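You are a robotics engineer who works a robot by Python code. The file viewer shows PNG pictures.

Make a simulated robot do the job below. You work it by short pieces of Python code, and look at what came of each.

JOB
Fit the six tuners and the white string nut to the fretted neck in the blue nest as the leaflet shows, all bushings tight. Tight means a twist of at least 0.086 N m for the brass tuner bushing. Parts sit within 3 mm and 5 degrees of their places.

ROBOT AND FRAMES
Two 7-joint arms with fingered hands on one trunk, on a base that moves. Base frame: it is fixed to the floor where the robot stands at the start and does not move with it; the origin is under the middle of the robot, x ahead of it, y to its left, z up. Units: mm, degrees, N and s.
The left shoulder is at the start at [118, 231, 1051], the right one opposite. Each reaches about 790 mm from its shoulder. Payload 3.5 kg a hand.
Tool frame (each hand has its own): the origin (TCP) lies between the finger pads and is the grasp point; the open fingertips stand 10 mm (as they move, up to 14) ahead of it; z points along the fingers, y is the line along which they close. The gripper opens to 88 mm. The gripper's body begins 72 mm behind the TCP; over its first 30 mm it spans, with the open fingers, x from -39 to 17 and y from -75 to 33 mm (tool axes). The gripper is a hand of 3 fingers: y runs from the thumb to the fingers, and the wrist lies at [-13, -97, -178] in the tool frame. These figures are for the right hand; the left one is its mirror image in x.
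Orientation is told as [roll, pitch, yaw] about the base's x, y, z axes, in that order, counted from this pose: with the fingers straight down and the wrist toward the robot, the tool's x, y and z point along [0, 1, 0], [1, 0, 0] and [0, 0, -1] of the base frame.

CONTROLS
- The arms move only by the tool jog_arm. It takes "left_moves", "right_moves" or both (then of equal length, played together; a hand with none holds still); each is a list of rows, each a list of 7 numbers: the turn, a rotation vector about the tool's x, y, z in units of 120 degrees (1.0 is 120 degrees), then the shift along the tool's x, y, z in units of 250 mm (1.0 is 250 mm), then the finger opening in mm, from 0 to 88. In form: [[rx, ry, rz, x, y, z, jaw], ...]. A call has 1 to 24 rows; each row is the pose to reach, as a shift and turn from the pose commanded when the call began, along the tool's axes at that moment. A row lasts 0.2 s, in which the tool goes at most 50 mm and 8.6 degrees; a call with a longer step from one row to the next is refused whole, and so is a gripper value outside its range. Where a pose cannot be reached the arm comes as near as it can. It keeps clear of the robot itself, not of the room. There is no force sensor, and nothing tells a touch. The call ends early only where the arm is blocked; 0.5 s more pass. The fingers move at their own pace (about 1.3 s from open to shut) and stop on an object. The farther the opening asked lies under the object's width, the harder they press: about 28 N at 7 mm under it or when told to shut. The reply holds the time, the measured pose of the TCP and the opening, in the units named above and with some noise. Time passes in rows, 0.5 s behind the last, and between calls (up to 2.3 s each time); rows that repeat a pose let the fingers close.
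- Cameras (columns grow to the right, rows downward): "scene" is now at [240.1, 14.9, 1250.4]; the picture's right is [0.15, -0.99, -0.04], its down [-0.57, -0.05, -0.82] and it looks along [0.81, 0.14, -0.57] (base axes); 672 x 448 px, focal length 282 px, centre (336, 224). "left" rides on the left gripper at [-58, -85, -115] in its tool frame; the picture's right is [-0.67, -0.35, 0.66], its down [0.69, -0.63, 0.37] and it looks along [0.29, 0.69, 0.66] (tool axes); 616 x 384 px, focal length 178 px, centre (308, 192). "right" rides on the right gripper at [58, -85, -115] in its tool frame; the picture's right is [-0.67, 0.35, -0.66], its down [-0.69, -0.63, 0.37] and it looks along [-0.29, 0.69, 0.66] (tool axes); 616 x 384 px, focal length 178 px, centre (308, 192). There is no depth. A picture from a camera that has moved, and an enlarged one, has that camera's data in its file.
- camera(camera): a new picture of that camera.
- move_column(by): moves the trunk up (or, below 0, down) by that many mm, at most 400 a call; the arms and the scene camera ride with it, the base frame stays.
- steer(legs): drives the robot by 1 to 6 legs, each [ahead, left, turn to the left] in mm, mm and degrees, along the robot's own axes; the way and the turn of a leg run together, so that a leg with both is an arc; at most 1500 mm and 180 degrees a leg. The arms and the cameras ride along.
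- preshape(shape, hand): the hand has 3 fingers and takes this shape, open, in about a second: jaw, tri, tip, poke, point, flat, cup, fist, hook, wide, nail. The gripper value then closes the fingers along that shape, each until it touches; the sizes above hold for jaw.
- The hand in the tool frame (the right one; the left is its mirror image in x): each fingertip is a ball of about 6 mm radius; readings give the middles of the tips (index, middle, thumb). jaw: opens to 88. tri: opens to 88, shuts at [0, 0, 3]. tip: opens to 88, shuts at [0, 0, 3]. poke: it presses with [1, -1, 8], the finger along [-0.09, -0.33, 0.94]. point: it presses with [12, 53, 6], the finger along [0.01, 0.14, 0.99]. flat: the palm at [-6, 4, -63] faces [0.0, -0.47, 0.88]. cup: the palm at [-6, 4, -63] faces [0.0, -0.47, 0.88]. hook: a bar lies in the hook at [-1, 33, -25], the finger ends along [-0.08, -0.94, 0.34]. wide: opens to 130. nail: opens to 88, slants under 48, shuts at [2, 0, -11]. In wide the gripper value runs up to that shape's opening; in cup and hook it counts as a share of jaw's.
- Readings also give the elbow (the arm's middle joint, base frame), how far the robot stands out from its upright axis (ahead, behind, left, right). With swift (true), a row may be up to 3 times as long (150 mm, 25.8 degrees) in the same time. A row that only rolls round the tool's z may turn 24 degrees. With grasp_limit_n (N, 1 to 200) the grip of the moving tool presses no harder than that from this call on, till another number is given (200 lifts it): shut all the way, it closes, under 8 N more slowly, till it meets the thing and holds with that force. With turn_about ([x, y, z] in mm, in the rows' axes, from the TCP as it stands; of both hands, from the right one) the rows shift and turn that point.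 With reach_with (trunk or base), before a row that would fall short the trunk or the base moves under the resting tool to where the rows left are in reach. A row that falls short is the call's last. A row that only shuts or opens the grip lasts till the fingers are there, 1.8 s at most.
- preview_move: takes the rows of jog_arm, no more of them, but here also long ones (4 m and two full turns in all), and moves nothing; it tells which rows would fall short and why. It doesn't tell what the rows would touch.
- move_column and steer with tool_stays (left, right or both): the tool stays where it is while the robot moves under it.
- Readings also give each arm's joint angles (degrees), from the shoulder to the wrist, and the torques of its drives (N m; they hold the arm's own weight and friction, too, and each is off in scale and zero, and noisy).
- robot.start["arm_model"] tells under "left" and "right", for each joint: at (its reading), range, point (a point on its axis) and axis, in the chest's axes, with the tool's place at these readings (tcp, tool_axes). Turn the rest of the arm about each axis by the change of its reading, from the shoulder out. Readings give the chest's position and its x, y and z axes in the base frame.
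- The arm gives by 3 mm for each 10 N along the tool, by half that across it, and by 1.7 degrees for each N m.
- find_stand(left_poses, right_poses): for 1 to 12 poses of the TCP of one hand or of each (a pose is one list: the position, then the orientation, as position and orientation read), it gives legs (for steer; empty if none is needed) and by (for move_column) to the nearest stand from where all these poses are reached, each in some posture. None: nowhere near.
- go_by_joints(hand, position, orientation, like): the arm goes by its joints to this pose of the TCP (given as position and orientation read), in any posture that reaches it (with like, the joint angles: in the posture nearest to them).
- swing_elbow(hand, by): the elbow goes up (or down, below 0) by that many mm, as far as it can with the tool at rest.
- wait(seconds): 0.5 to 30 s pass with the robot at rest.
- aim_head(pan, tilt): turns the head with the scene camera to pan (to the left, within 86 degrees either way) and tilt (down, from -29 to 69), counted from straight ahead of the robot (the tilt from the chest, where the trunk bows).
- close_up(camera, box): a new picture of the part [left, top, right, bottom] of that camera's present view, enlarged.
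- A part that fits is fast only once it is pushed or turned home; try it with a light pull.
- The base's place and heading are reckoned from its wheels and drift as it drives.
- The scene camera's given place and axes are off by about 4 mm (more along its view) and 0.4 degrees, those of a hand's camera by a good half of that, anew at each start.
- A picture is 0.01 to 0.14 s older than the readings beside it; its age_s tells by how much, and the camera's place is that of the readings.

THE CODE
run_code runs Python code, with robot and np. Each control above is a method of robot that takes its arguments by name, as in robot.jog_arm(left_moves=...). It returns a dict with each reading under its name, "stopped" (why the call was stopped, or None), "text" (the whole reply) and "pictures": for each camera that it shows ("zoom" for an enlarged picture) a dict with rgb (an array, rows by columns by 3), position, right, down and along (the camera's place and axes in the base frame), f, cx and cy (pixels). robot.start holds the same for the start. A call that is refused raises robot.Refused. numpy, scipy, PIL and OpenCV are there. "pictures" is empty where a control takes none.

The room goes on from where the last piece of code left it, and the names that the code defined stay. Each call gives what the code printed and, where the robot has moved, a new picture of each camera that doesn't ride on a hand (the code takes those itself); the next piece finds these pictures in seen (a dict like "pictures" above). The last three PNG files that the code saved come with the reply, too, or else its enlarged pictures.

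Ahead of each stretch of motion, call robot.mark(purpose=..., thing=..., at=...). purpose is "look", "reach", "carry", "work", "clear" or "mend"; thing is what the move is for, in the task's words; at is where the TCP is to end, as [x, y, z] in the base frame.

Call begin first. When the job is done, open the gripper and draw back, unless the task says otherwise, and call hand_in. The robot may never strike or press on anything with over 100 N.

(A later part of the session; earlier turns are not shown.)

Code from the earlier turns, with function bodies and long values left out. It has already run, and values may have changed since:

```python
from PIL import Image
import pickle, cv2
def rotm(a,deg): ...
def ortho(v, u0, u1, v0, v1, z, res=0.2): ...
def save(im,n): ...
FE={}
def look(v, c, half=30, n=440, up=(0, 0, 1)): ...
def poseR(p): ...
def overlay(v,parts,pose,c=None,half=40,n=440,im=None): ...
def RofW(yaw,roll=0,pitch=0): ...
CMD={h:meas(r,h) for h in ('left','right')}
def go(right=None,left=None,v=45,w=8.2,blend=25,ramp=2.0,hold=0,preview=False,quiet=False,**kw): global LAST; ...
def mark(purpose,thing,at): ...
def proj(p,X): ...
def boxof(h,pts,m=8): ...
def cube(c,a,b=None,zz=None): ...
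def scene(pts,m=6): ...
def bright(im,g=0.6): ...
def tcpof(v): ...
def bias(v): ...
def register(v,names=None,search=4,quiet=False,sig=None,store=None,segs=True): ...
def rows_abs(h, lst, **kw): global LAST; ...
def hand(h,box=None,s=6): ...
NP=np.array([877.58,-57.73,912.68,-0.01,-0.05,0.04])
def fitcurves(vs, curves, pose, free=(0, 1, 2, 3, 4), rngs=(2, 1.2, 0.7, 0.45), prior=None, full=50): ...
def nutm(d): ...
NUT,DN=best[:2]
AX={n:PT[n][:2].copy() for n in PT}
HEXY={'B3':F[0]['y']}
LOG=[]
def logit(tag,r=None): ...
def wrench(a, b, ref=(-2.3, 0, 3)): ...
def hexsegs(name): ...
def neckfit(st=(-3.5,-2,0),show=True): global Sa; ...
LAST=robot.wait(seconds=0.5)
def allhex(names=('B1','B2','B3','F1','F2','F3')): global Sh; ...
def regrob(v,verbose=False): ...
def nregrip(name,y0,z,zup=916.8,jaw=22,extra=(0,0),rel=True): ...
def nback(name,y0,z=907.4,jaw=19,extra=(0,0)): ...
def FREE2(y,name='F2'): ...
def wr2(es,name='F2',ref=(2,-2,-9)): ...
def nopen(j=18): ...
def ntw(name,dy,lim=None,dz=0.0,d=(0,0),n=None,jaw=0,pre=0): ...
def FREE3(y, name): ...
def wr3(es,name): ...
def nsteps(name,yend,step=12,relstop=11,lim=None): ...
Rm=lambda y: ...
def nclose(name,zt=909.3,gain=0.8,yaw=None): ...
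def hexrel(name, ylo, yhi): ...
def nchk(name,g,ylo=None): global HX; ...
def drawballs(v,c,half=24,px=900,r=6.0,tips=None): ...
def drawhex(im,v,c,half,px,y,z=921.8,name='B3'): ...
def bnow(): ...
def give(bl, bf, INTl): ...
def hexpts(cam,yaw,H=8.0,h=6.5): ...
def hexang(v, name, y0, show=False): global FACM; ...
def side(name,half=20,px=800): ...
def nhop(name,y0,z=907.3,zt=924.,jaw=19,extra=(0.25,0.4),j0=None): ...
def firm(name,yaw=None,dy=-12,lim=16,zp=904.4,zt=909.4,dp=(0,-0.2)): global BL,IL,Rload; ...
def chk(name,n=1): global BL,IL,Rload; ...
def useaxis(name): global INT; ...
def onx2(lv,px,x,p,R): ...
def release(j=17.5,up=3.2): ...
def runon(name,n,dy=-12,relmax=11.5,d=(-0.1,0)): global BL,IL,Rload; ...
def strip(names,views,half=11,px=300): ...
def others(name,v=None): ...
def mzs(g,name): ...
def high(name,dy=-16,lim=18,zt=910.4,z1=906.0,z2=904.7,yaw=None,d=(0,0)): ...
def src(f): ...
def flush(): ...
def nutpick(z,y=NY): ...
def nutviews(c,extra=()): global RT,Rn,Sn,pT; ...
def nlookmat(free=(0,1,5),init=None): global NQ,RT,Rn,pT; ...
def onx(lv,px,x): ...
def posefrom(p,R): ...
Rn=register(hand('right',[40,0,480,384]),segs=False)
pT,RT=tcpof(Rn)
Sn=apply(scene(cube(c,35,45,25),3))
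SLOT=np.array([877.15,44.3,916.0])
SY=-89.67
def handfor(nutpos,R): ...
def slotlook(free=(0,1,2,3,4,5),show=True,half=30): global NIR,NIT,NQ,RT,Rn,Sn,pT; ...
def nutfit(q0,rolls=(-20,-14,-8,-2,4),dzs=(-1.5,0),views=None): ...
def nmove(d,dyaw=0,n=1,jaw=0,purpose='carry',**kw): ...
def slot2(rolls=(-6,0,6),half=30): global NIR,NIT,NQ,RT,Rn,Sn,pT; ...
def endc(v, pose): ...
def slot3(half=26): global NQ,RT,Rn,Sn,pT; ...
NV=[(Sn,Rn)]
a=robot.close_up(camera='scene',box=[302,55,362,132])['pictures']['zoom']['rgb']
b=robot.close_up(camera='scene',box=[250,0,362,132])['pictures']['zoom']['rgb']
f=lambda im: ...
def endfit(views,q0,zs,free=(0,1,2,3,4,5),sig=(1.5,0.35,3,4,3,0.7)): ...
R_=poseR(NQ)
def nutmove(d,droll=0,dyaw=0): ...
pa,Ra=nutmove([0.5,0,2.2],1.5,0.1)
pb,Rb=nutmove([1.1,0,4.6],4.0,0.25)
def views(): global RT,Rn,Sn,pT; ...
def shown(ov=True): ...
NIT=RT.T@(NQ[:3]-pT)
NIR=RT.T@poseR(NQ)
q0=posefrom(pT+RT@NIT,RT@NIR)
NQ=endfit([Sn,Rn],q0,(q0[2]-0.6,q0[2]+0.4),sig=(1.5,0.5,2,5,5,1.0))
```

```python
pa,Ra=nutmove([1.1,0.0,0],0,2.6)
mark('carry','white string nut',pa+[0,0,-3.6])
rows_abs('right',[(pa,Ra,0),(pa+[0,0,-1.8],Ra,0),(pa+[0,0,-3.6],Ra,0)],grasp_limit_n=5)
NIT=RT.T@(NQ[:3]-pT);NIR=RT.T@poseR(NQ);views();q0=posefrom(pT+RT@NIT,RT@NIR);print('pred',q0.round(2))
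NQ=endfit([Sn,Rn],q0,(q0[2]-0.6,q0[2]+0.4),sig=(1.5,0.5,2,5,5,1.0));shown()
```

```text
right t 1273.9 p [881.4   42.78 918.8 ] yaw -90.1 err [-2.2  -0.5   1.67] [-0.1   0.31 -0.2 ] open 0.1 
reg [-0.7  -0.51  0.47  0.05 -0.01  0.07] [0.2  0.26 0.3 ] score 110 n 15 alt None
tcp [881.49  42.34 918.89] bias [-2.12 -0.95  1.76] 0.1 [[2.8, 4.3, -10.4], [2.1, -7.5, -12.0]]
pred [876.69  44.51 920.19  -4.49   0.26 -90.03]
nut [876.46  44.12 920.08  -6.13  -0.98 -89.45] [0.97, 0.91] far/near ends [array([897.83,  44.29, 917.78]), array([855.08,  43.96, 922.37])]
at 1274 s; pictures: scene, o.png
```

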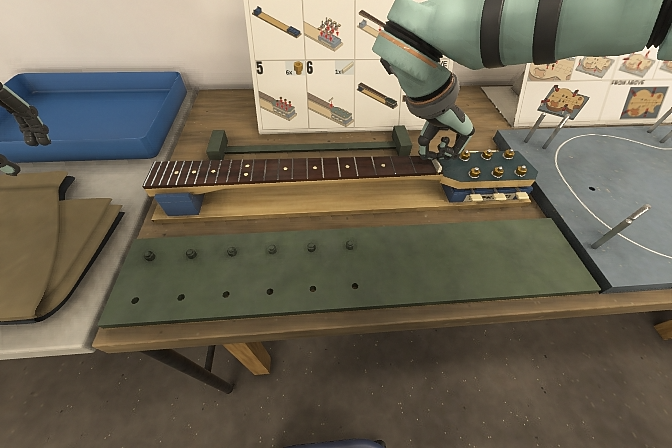

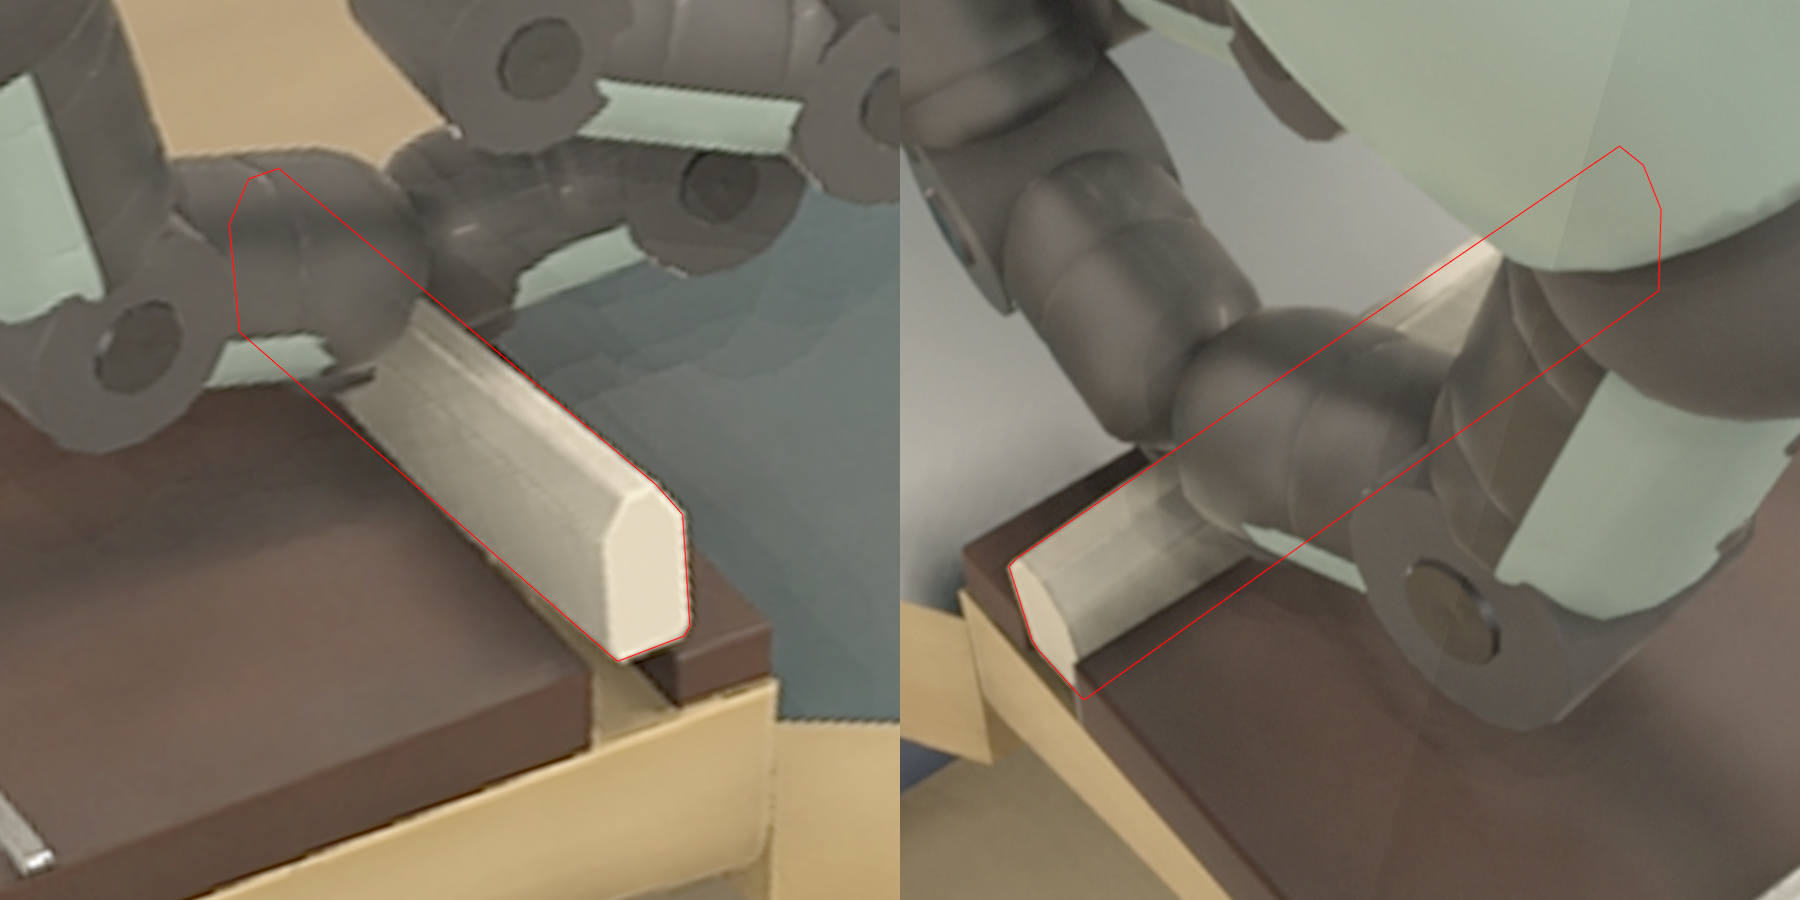

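```python
p0,R0=CMD['right'];p1=p0+[0.1,0.1,-4.6]
mark('carry','white string nut',p1)
rows_abs('right',[(p0+[0.1,0.1,-1.6],R0,0),(p0+[0.1,0.1,-3.2],R0,0),(p1,R0,0),(p1,R0,9)],grasp_limit_n=5)
views();NQ=endfit([Sn,Rn],[877.2,44.3,916.2,0,0,SY],(915.8,916.6),sig=(1.5,0.35,2,4,5,0.7));shown(False)
```

```text
right t 1275.6 p [881.99  45.03 913.6 ] yaw -90.1 err [-1.71  1.65  1.07] [-0.1   0.31 -0.2 ] open 10.0 
reg [-1.2  -0.86  0.6   0.08 -0.02  0.04] [0.19 0.27 0.33] score 112 n 11 alt (100, array([-1.1, -0.4,  0.9]))
tcp [881.39  43.8  914.51] bias [-2.31  0.42  1.98] 10.0 [[2.5, 10.2, -10.4], [2.7, -12.0, -12.4]]
nut [875.91  44.6  916.24   0.4   -1.42 -89.81] [0.97, 0.84] far/near ends [array([897.41,  44.67, 916.39]), array([854.41,  44.52, 916.09])]
at 1279 s; pictures: scene, o.png
```

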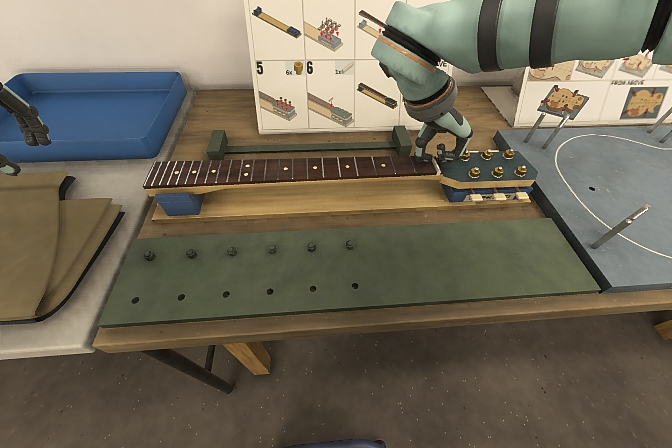

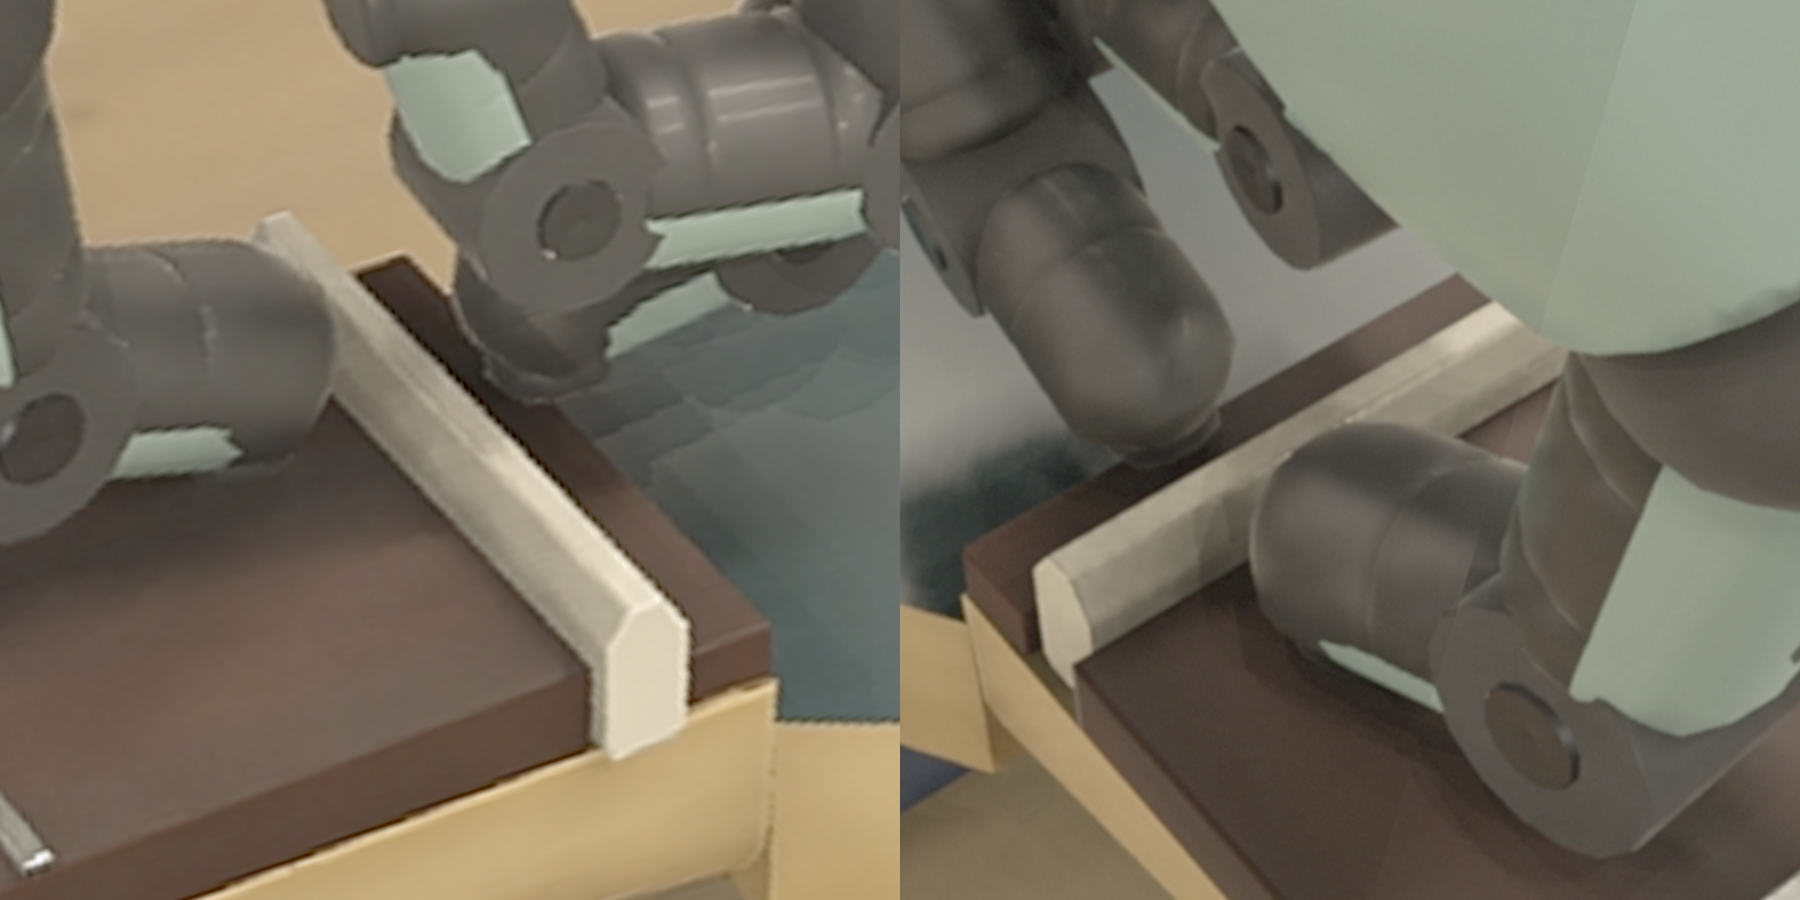

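```python
p0,R0=CMD['right'];Rq=RofW(-89.8);bq=np.array([-1.3,0.0,1.6])
pq=np.array([873.6,42.9,922.6])-bq
Rm=rotm([1,0,0],2.0)@Rq
mark('work','white string nut',pq)
rows_abs('right',[(p0+[0,0,4],R0,9),(np.r_[(p0[:2]+pq[:2])/2,pq[2]],Rm,9),(pq,Rq,4),(pq,Rq,0)],grasp_limit_n=12)
views();NQ=endfit([Sn,Rn],[876,44.3,916.2,0,0,SY],(915.8,916.6),sig=(1.5,0.35,2,4,5,0.7));shown(False);others('none',Sn);logit('nut free')
```

```text
right t 1281.2 p [874.22  44.15 923.3 ] yaw -89.7 err [-0.68  1.25  2.3 ] [ 0.1  -0.1   0.15] open 0.0 
reg [-0.85 -2.23  0.28  0.03 -0.03  0.18] [0.17 0.15 0.21] score 122 n 15 alt None
tcp [873.58  41.95 923.33] bias [-1.32 -0.95  2.33] 0.0 [[5.6, 2.7, -10.3], [2.4, -5.4, -11.3]]
nut [875.88  44.45 916.34   0.58  -1.5  -90.24] [0.99, 0.75] far/near ends [array([897.38,  44.36, 916.56]), array([854.38,  44.54, 916.12])]
   others {'B3': (-104.0, 861), 'B2': (-148.5, 785), 'B1': (-210.3, 443), 'F3': (-182.0, 885), 'F2': (-174.0, 860), 'F1': (-91.5, 888)}
at 1281 s; pictures: scene, o.png
```

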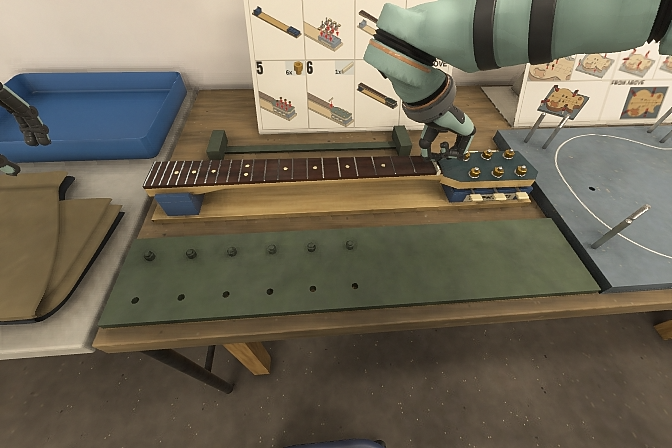

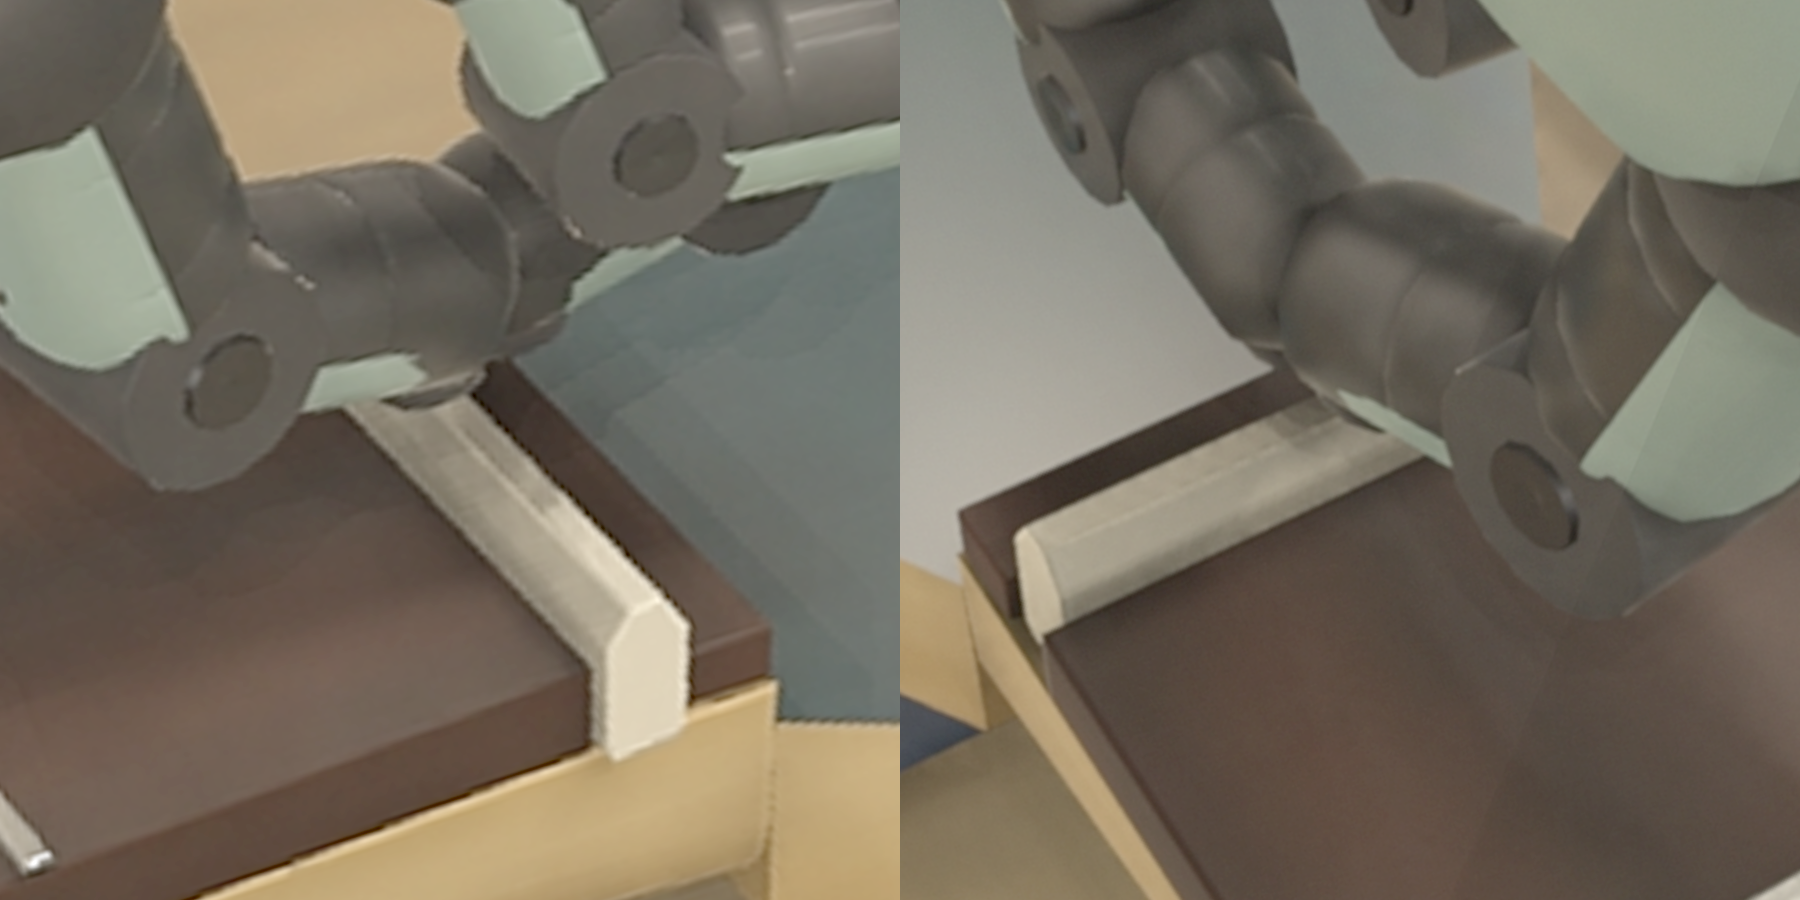

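```python
p0,R0=CMD['right'];a=p0+[0,-2.2,0];P=lambda du,dv,z:np.array([a[0]+du,a[1]+dv,z])
mark('work','white string nut',P(2.0,0.3,909.3))
rows_abs('right',[(P(0,0,919.6),R0,0),(P(0,0,917.6),R0,0),(P(1.2,0,917.0),R0,0),(P(1.5,0.1,914.5),R0,0),(P(1.8,0.2,911.5),R0,0),(P(2.0,0.3,909.3),R0,0)],grasp_limit_n=12);logit('nut press')
print(wrench(LOG[-1:],LOG[-2:-1],ref=(2,-5,-7))[0].round(2),LAST['right_fingertips'][::2])
zp=robot.close_up(camera='scene',box=boxof('scene',cube(SLOT+[0,0,8],32,25,16),3))['pictures']['zoom']['rgb']
rows_abs('right',[(P(1.7,0.2,913),R0,0),(P(1.3,0,917),R0,0),(P(1.3,0,921),R0,0)],grasp_limit_n=12);logit('nut free')
views();NQ=endfit([Sn,Rn],[877,44.3,916.2,0,0,SY],(915.8,916.6),sig=(1.5,0.35,2,4,5,0.7));shown(False);others('none',Sn)
im=np.array(Image.open('o.png').convert('RGB'));save(np.vstack([im,np.hstack([cv2.resize(bright(zp,0.6),(900,600)),np.zeros((600,900,3),np.uint8)])]),'o.png')
```

```text
right t 1282.7 p [875.59  41.77 916.8 ] yaw -89.5 err [-1.31  0.77  7.5 ] [ 0.1  -0.4   0.25] open 0.0 
[ 1.48 -2.04 19.47  0.01 -0.    0.03] [[2.7, 2.3, -11.1], [1.2, -4.3, -12.8]]
right t 1283.8 p [875.12  39.95 922.4 ] yaw -89.5 err [-1.08 -0.75  1.4 ] [0.2  0.   0.25] open 0.0 
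reg [-0.9  -1.42  0.41 -0.01 -0.06  0.08] [0.17 0.15 0.21] score 124 n 15 alt None
tcp [875.03  38.93 922.57] bias [-1.17 -1.77  1.57] 0.0 [[5.3, 2.7, -11.2], [0.8, -3.6, -12.1]]
nut [876.67  43.94 916.27   0.38  -1.33 -90.36] [1.0, 1.0] far/near ends [array([898.17,  43.81, 916.41]), array([855.17,  44.07, 916.13])]
   others {'B3': (-102.5, 875), 'B2': (-148.5, 793), 'B1': (-209.3, 526), 'F3': (-183.5, 894), 'F2': (-173.0, 862), 'F1': (-90.5, 882)}
at 1284 s; pictures: scene, o.png
```

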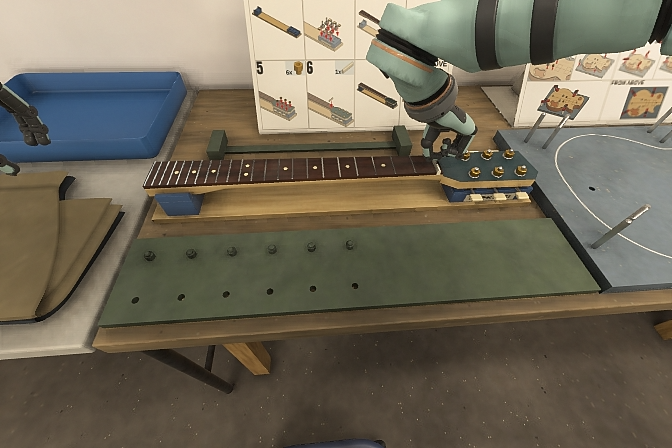

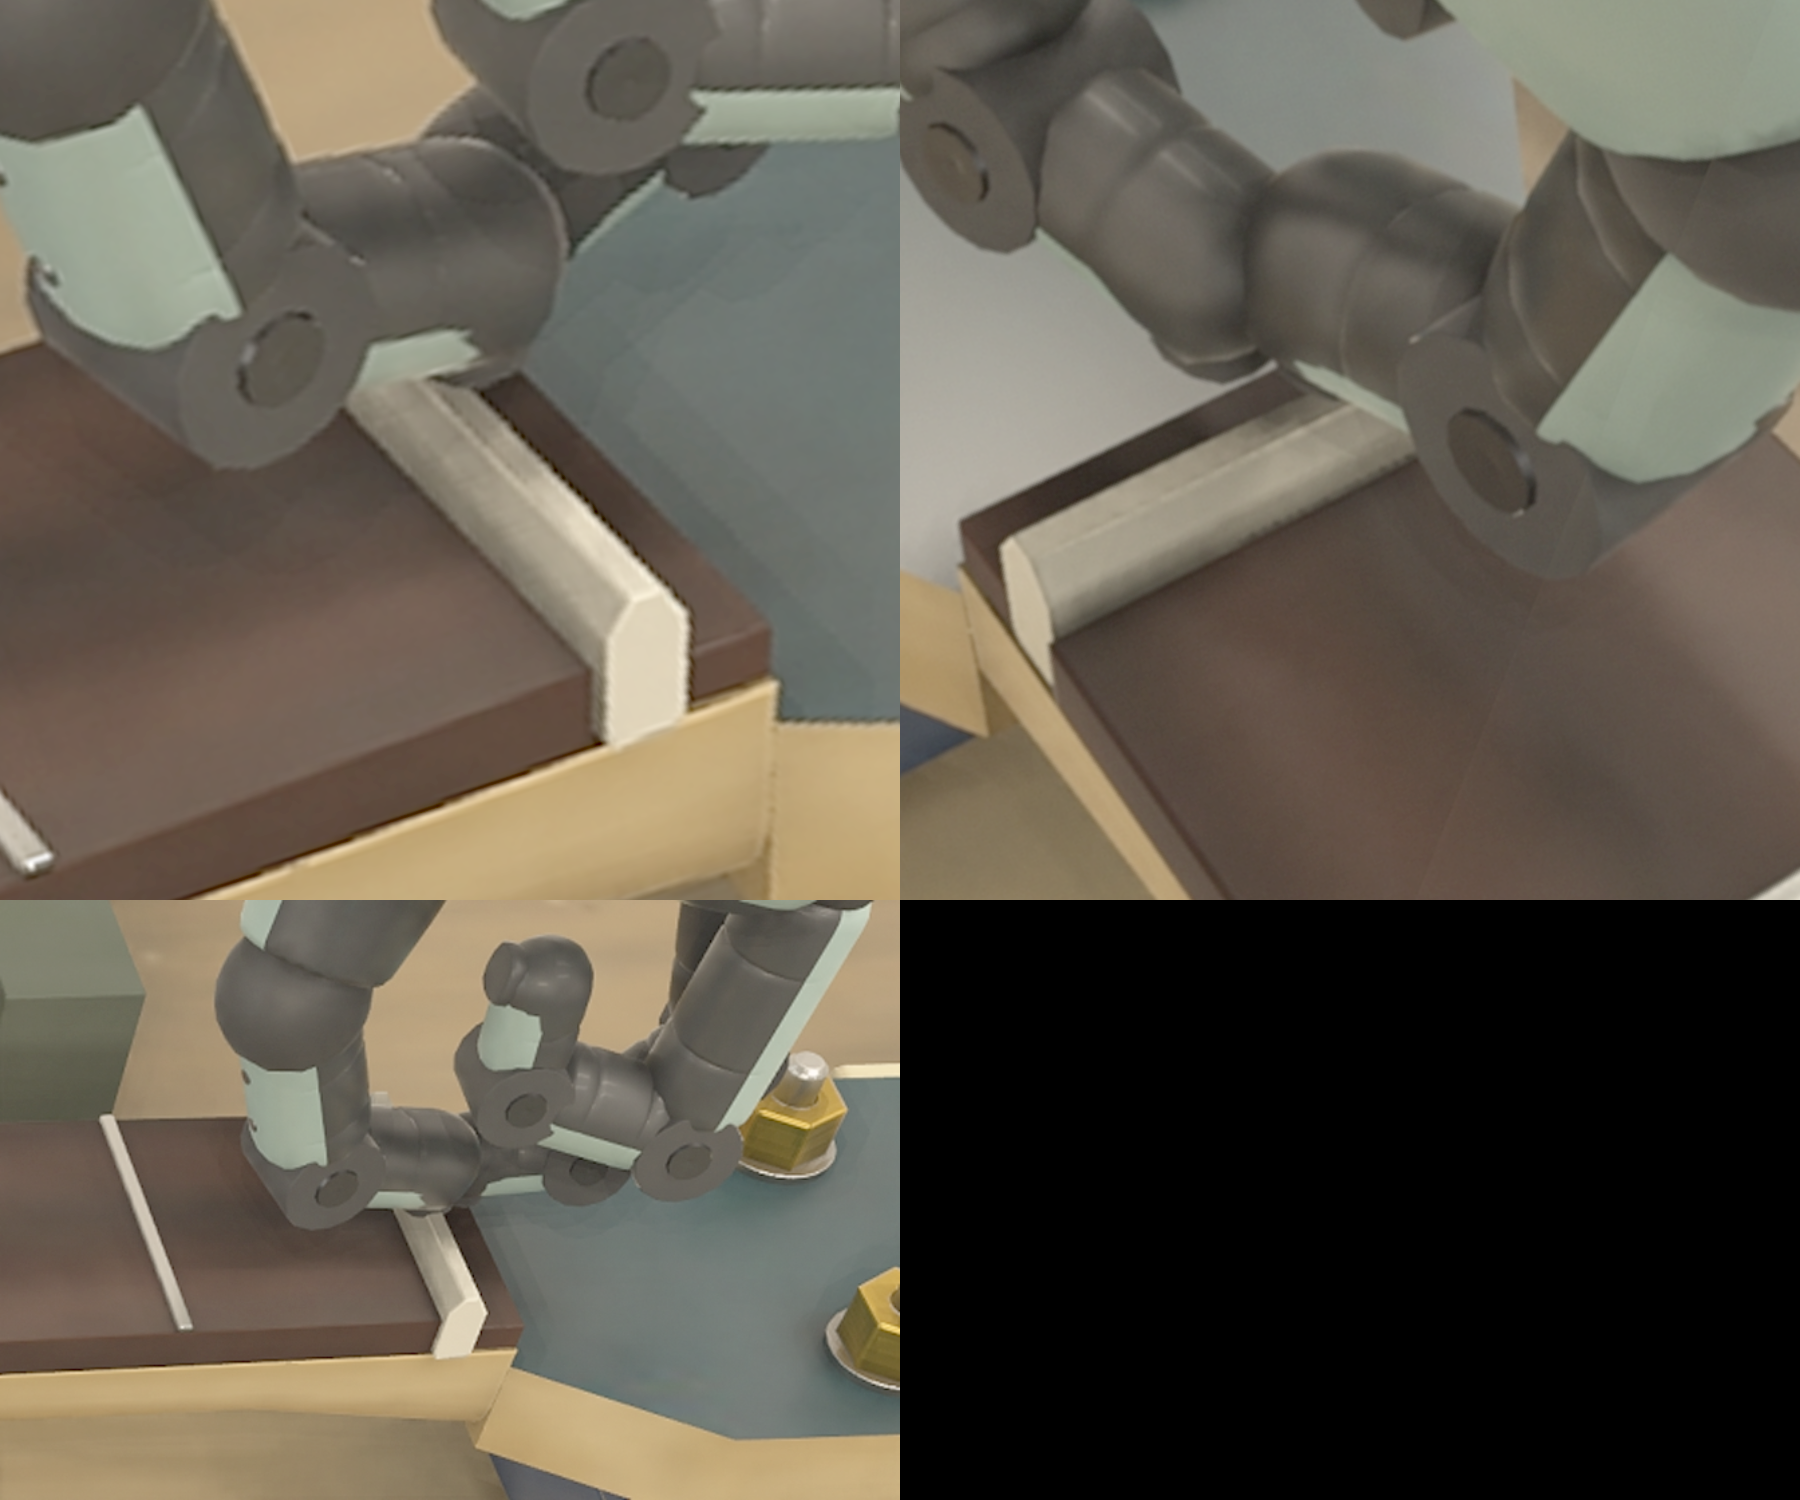

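```python
p0,R0=CMD['right'];pg=np.array([874.4+1.2,43.0+0.7,916.7-1.6])
mark('work','white string nut',pg+[0,0,1.8])
rows_abs('right',[(p0+[0,0,0.6],R0,10),(np.r_[pg[:2],921.4],R0,10),(np.r_[pg[:2],918.],R0,10),(pg,R0,10),(pg,R0,10),(pg,R0,0)],grasp_limit_n=5);logit('nut free')
print(LAST['right_fingertips'][::2])
rows_abs('right',[(pg+[0,0,0.9],R0,0),(pg+[0,0,1.8],R0,0)],grasp_limit_n=5);logit('nut pull')
print(wrench(LOG[-1:],LOG[-2:-1],ref=(2,-1,-8))[0].round(2))
views();NQ=endfit([Sn,Rn],[876.8,44.2,916.2,0,0,SY],(916.2,917.2,918.2),sig=(1.5,0.35,2,4,5,0.7));shown(False)
```

```text
right t 1287.0 p [874.11  43.11 916.1 ] yaw -89.5 err [-1.49 -0.59  1.  ] [0.2  0.   0.25] open 0.7 
[[3.3, 5.7, -10.8], [2.3, -7.3, -11.9]]
right t 1287.7 p [874.85  44.58 918.  ] yaw -89.5 err [-0.75  0.88  1.1 ] [0.2  0.   0.25] open 0.7 
[-0.6   0.5  -0.3  -0.    0.   -0.01]
reg [-0.77 -1.22  0.61 -0.02 -0.02  0.07] [0.17 0.16 0.21] score 129 n 15 alt None
tcp [874.27  42.76 918.43] bias [-1.33 -0.94  1.53] 0.7 [[3.3, 5.7, -10.8], [2.3, -7.3, -11.9]]
nut [876.95  44.43 918.01  -0.53  -2.38 -90.44] [0.97, 1.0] far/near ends [array([898.45,  44.26, 917.81]), array([855.45,  44.61, 918.21])]
at 1288 s; pictures: scene, o.png
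```

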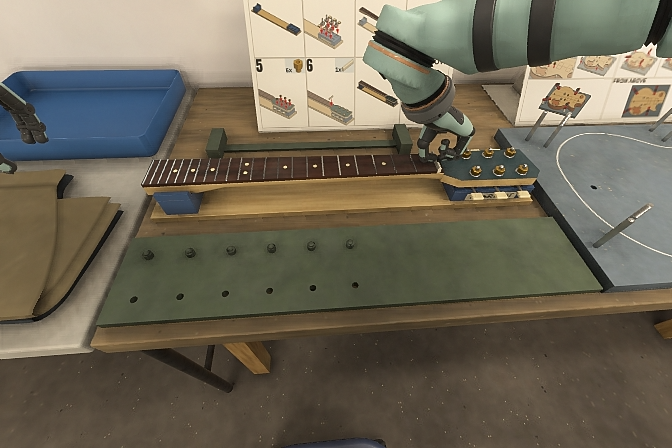

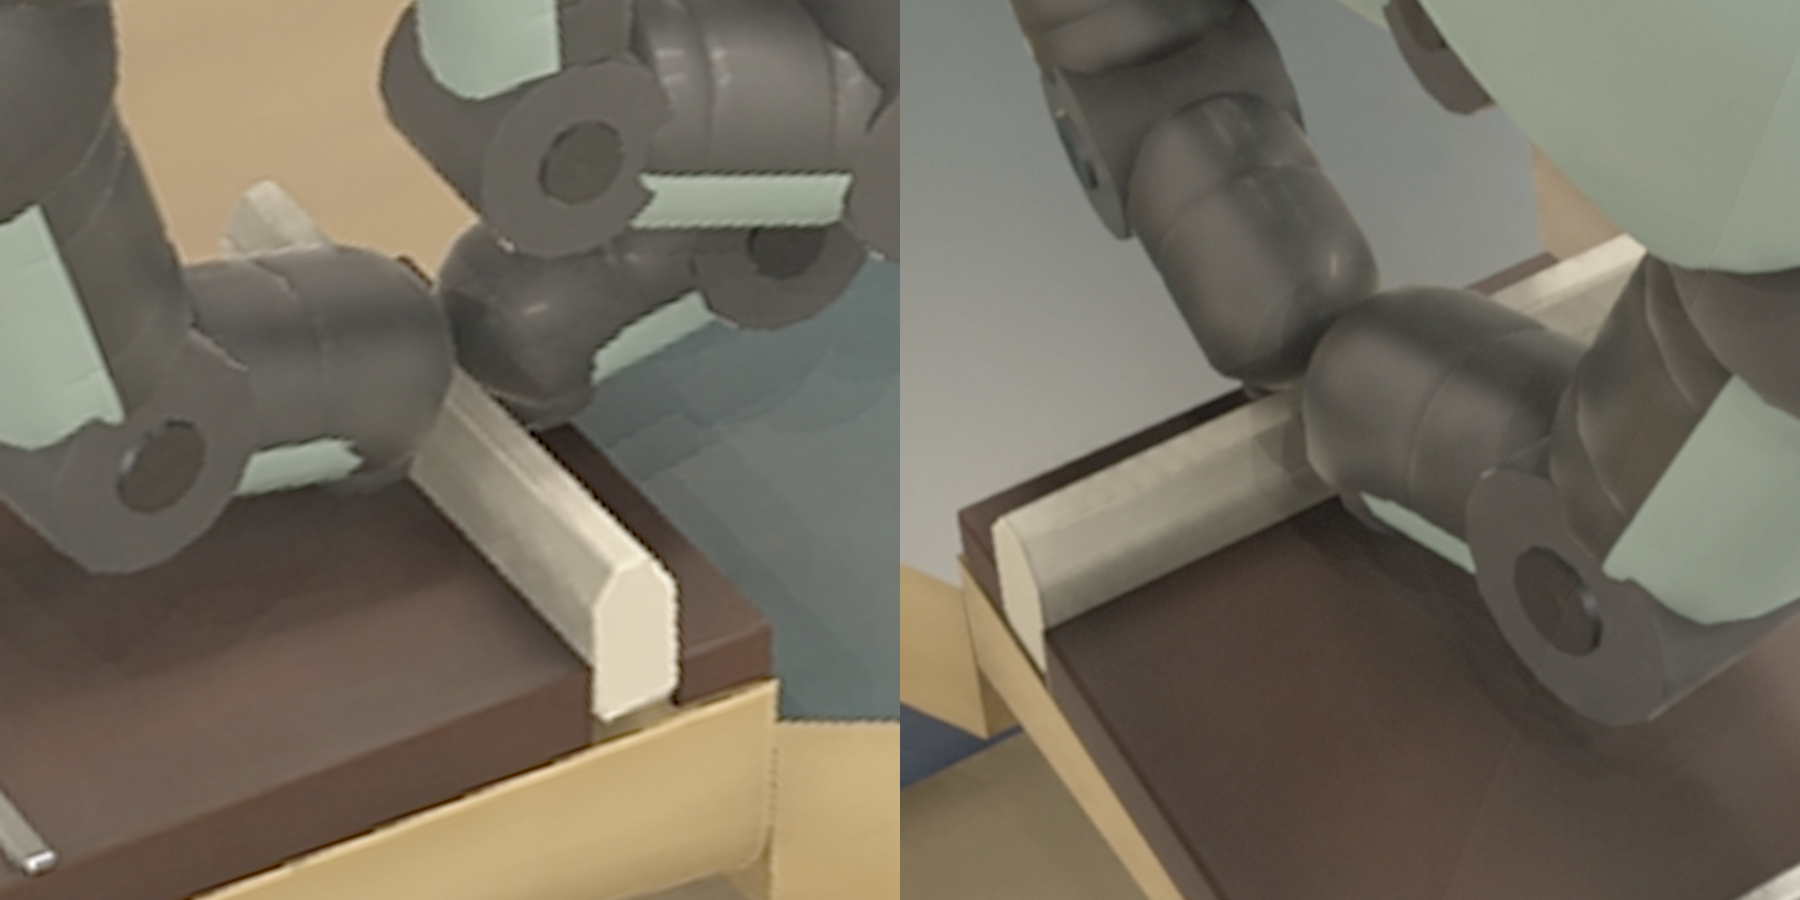

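```python
p0,R0=CMD['right'];pd=pg+[0.2,-0.15,-0.3]
mark('carry','white string nut',pd)
rows_abs('right',[((p0+pd)/2,R0,0),(pd,R0,0),(pd,R0,0),(pd,R0,12)],grasp_limit_n=5)
pe=np.array([790,-70,1020.]);mark('clear','white string nut',pe)
go(right=[(pd+[0,0,45],None,16),(pe,-45,45)],v=40,blend=18,ramp=1.5)
Sn=register(scene(cube(NP[:3]+[0,5,5],45,85,22)+cube(FE['d5'][1],6)+cube(FE['d6'][1],6)+cube(SLOT+[0,0,8],32,25,16),3))
Rn=register(hand('right',boxof('right',cube(NP[:3]+[0,5,5],45,85,22)+cube(SLOT+[0,0,8],32,25,14),3)))
print(fitcurves([Sn],endc,np.r_[877,44.3,916.2,0,0,SY],free=(0,2,4),rngs=(1.0,0.7,0.45),full=30))
print(others('none',Sn))
save(np.hstack([bright(look(Sn,[877,-25,918],85,1000)['rgb'],0.6),bright(look(Rn,[877,-25,918],85,1000)['rgb'],0.6)]),'o.png')
```

```text
right t 1289.5 p [873.62  43.53 916.9 ] yaw -89.5 err [-2.18 -0.02  2.1 ] [0.2  0.   0.25] open 12.0 
right t 1292.6 p [ 788.52  -69.72 1022.2 ] yaw -45.3 err [-1.48  0.28  2.2 ] [ 0.21  0.07 -0.25] open 44.5 
reg scene 4 170 / 263 dv [ 0.46 -0.31  0.84 -0.04  0.11  0.03] med 0.027 0.101 sd [0.22 0.22 0.23]
reg right 0 240 / 339 dv [ 0.63 -0.91 -0.71 -0.13  0.04  0.09] med 0.000 0.067 sd [0.2  0.25 0.24]
(array([877.67253119,  44.3       , 915.7635486 ,   0.        ,  -1.96583521, -89.67      ]), [0.92])
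   others {'B3': (-102.5, 840), 'B2': (-148.5, 801), 'B1': (-209.8, 778), 'F3': (-183.0, 899), 'F2': (-173.0, 854), 'F1': (-90.5, 885)}
{'B3': (-102.5, 840), 'B2': (-148.5, 801), 'B1': (-209.8, 778), 'F3': (-183.0, 899), 'F2': (-173.0, 854), 'F1': (-90.5, 885)}
at 1293 s; pictures: scene, o.png
```

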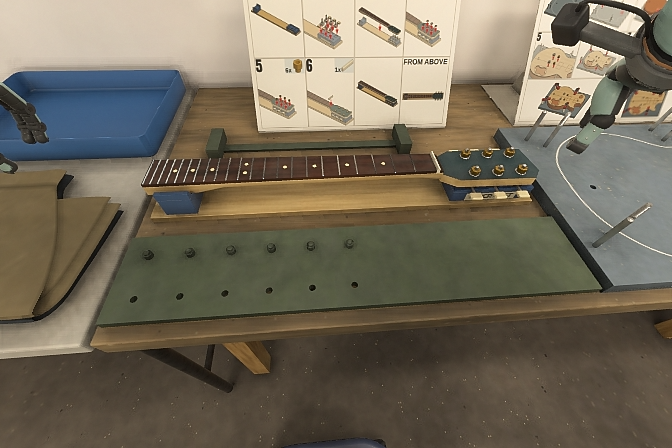

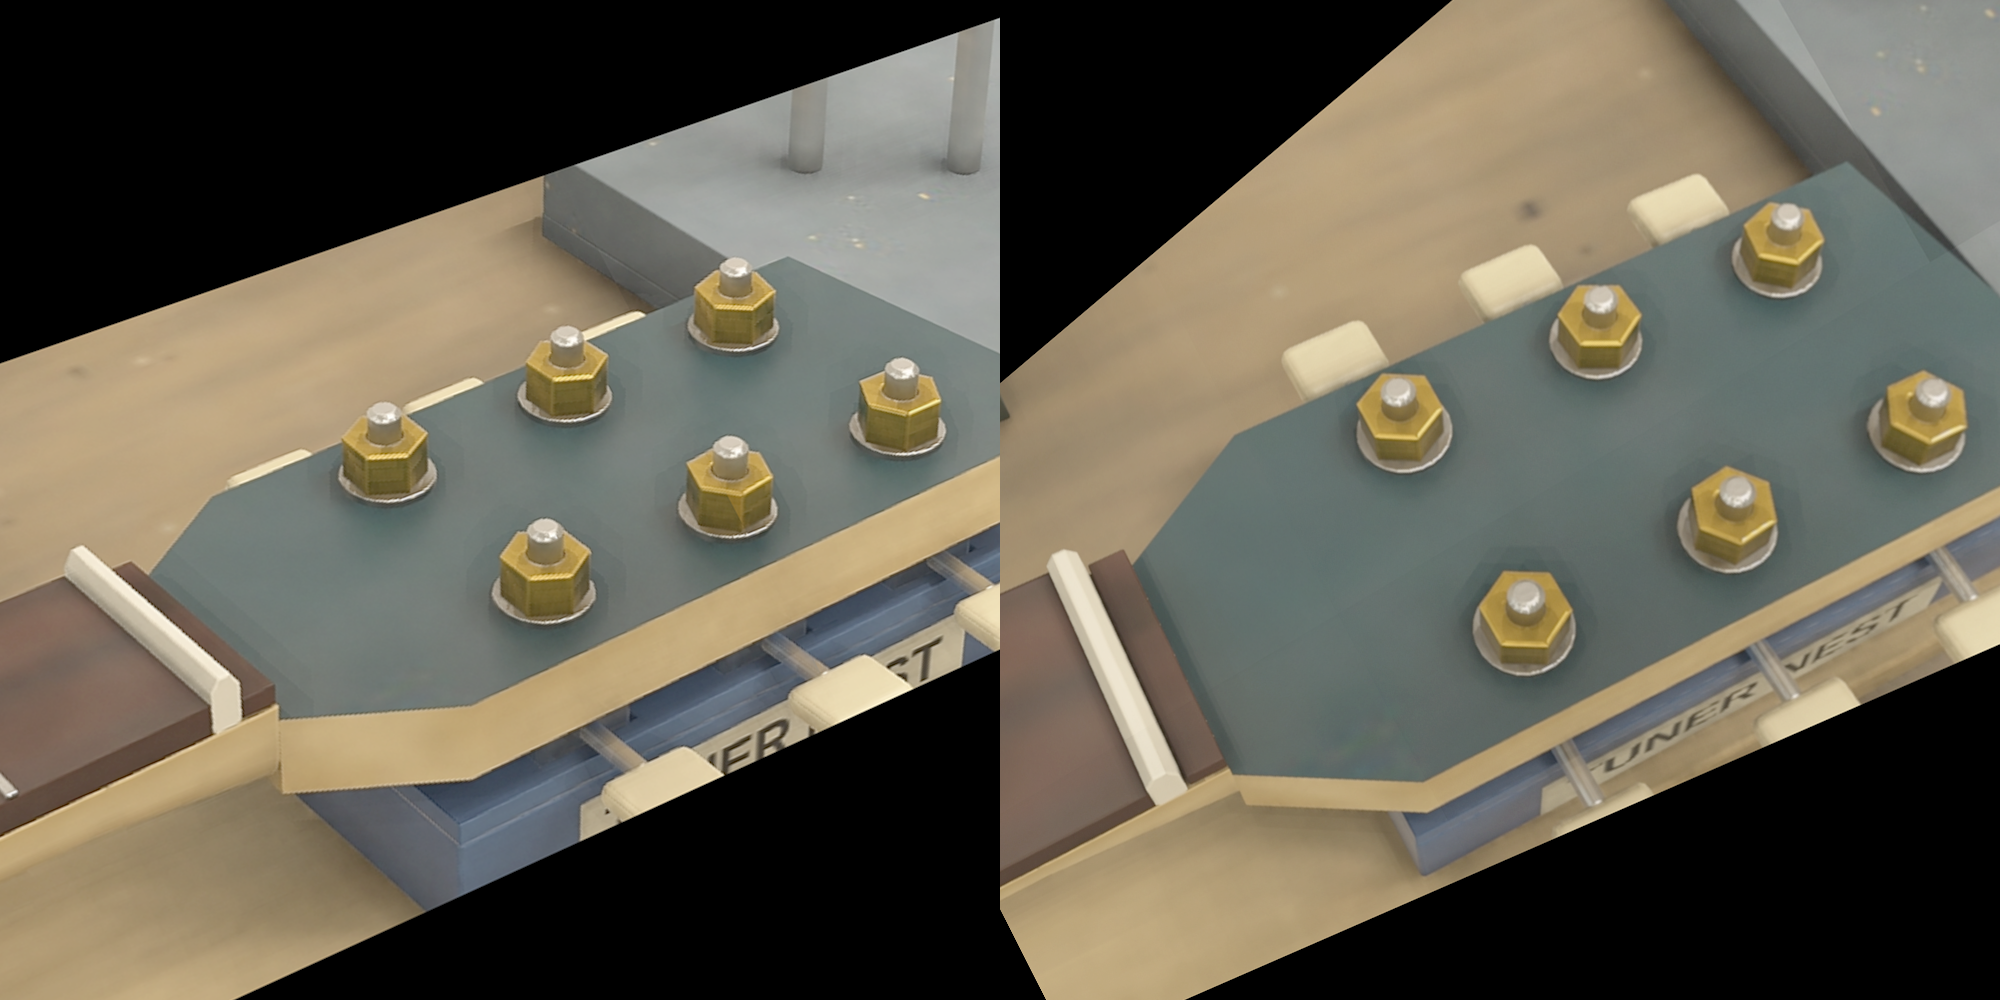

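```python
q=neckfit(st=(-1,0),show=False)
for n,y in zip(('B3','B2','B1','F3','F2','F1'),(-102.5,-148.5,-210,-183,-173,-90.5)): HEXY[n]=y;hexsegs(n)
o=allhex()
Rf=register(hand('right',boxof('right',cube(NP[:3]+[0,5,-15],75,110,30),3)),quiet=True)
Sf=register(scene(cube(NP[:3]+[0,5,-15],75,110,35)+cube(FE['d6'][1],6),3),quiet=True)
NQ=endfit([Sf,Rf],[877,44.3,916.2,0,0,SY],(915.8,916.6),sig=(1.5,0.35,2,4,5,0.7))
im=bright(ortho(Rf,805,950,-135,65,893.0,0.125),0.6)
for n in AX:
    x=int((65-AX[n][1])/0.125);cv2.line(im,(x,0),(x,im.shape[0]),(255,0,0),1)
save(im,'o.png')
```

```text
neck [ 0.22  0.   -0.47  0.01 -0.43 -0.03] 0.78
B1 axis [900.23 -17.68] z 921.90 yaw -212.0 (was -210.0) score 779
B2 axis [900.52 -58.21] z 921.96 yaw -148.0 (was -148.5) score 798
B3 axis [900.37 -98.05] z 922.00 yaw -102.0 (was -102.5) score 807
F1 axis [855.82 -18.03] z 921.96 yaw -90.0 (was -90.5) score 873
F2 axis [855.87 -58.02] z 921.90 yaw -173.5 (was -173.0) score 839
F3 axis [856.15 -98.29] z 921.93 yaw -183.5 (was -183.0) score 875
nut [877.67  44.13 913.91  -2.36   0.97 -90.32] [0.81, 0.68] far/near ends [array([899.15,  44.02, 913.02]), array([856.19,  44.24, 914.79])]
at 1293 s; pictures: o.png
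```

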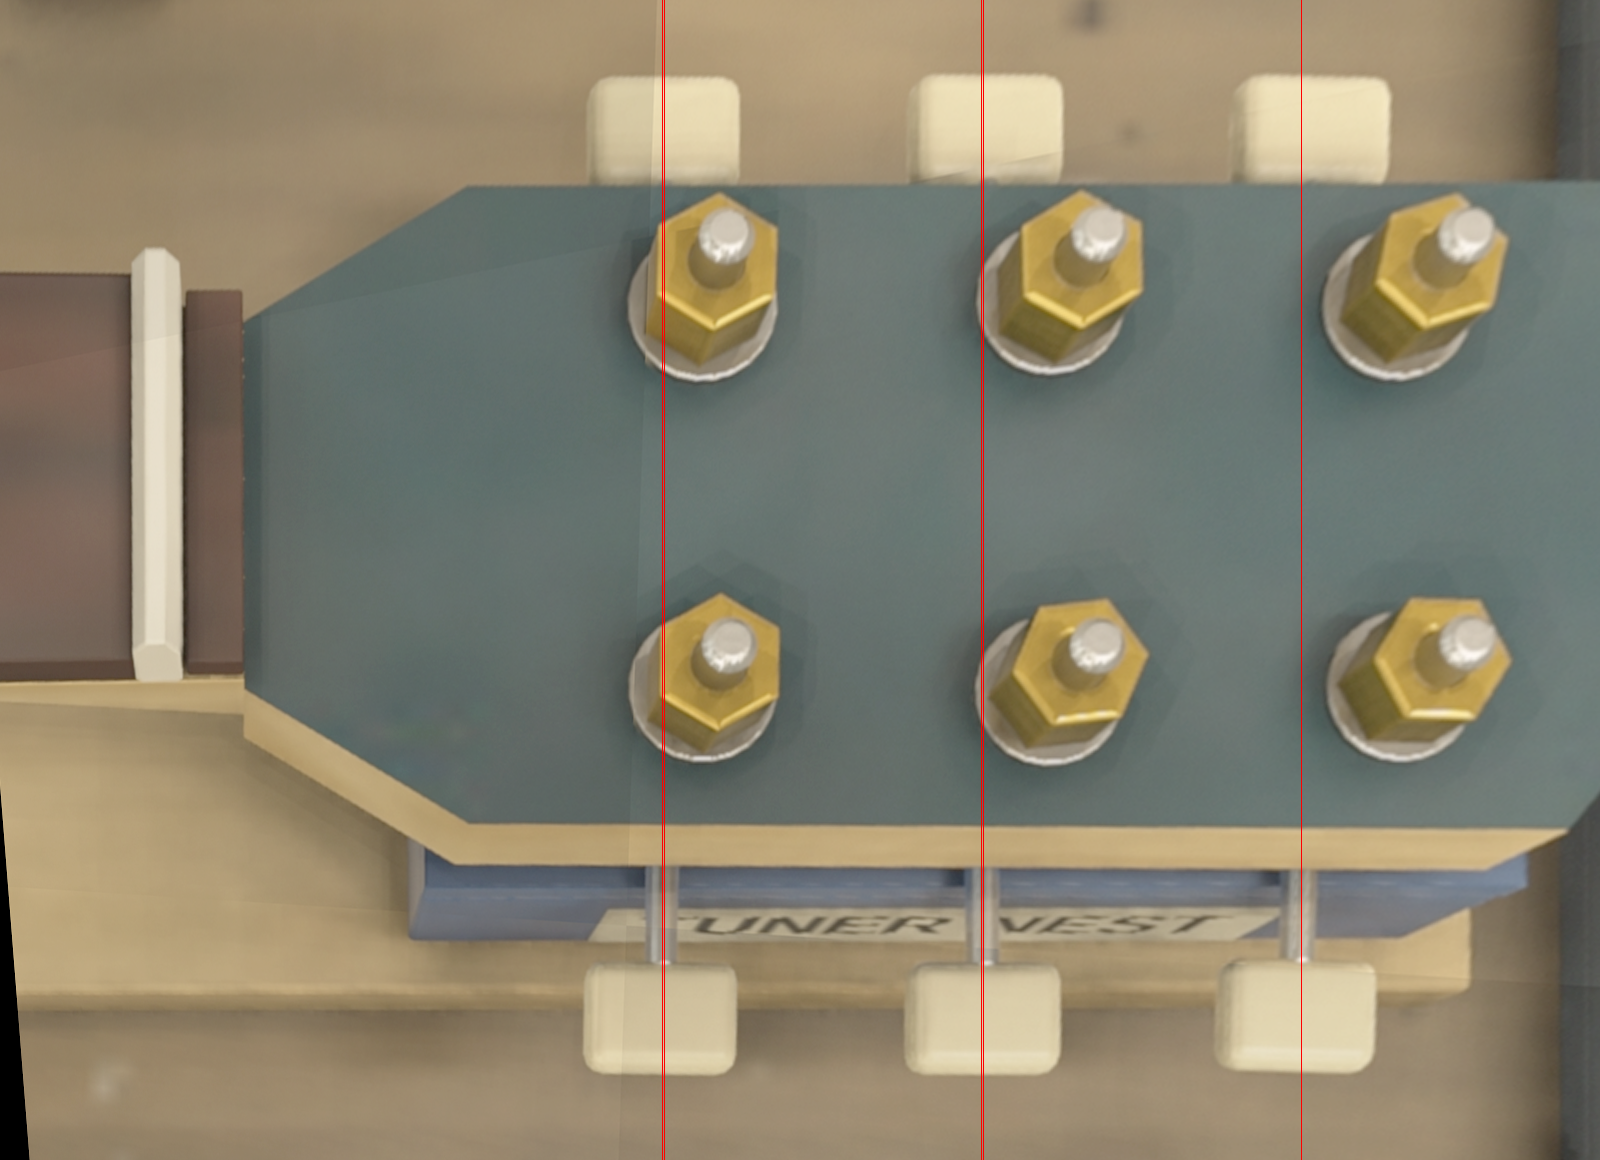

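```python
qn=np.r_[877.15,44.3,916.1,0,0,SY]
def drawnut(v):
    lv=look(v,SLOT+[0,0,5],27,950);im=bright(lv['rgb'],0.7);W,H,L,c,cz=DN['W']/2,DN['H'],DN['L']/2,DN['c'],DN['cz']
    pr=[(W,0.3),(W,H-cz),(W-c,H),(-(W-c),H),(-W,H-cz),(-W,0.3)]
    P=[np.array([x,y,z]) for x,z in pr for y in (-L,)]+[np.array([x,y,z]) for x,z in pr[1:5] for y in (L,L/2,0,-L/2)]
    for q in proj(lv,np.array(P)@poseR(qn).T+qn[:3]): cv2.circle(im,(int(q[0]),int(q[1])),3,(255,0,0),-1,cv2.LINE_AA)
    return im
save(np.hstack([drawnut(Sn),drawnut(Rn)]),'o.png')
print(LAST['right_opening'],LAST['left_opening'],LAST['right_position'],LAST['left_position'])
```

```text
44.5 38.5 [761.3, -216.9, 1022.2] [913.6, 415.7, 1008.7]
at 1293 s; pictures: o.png
```

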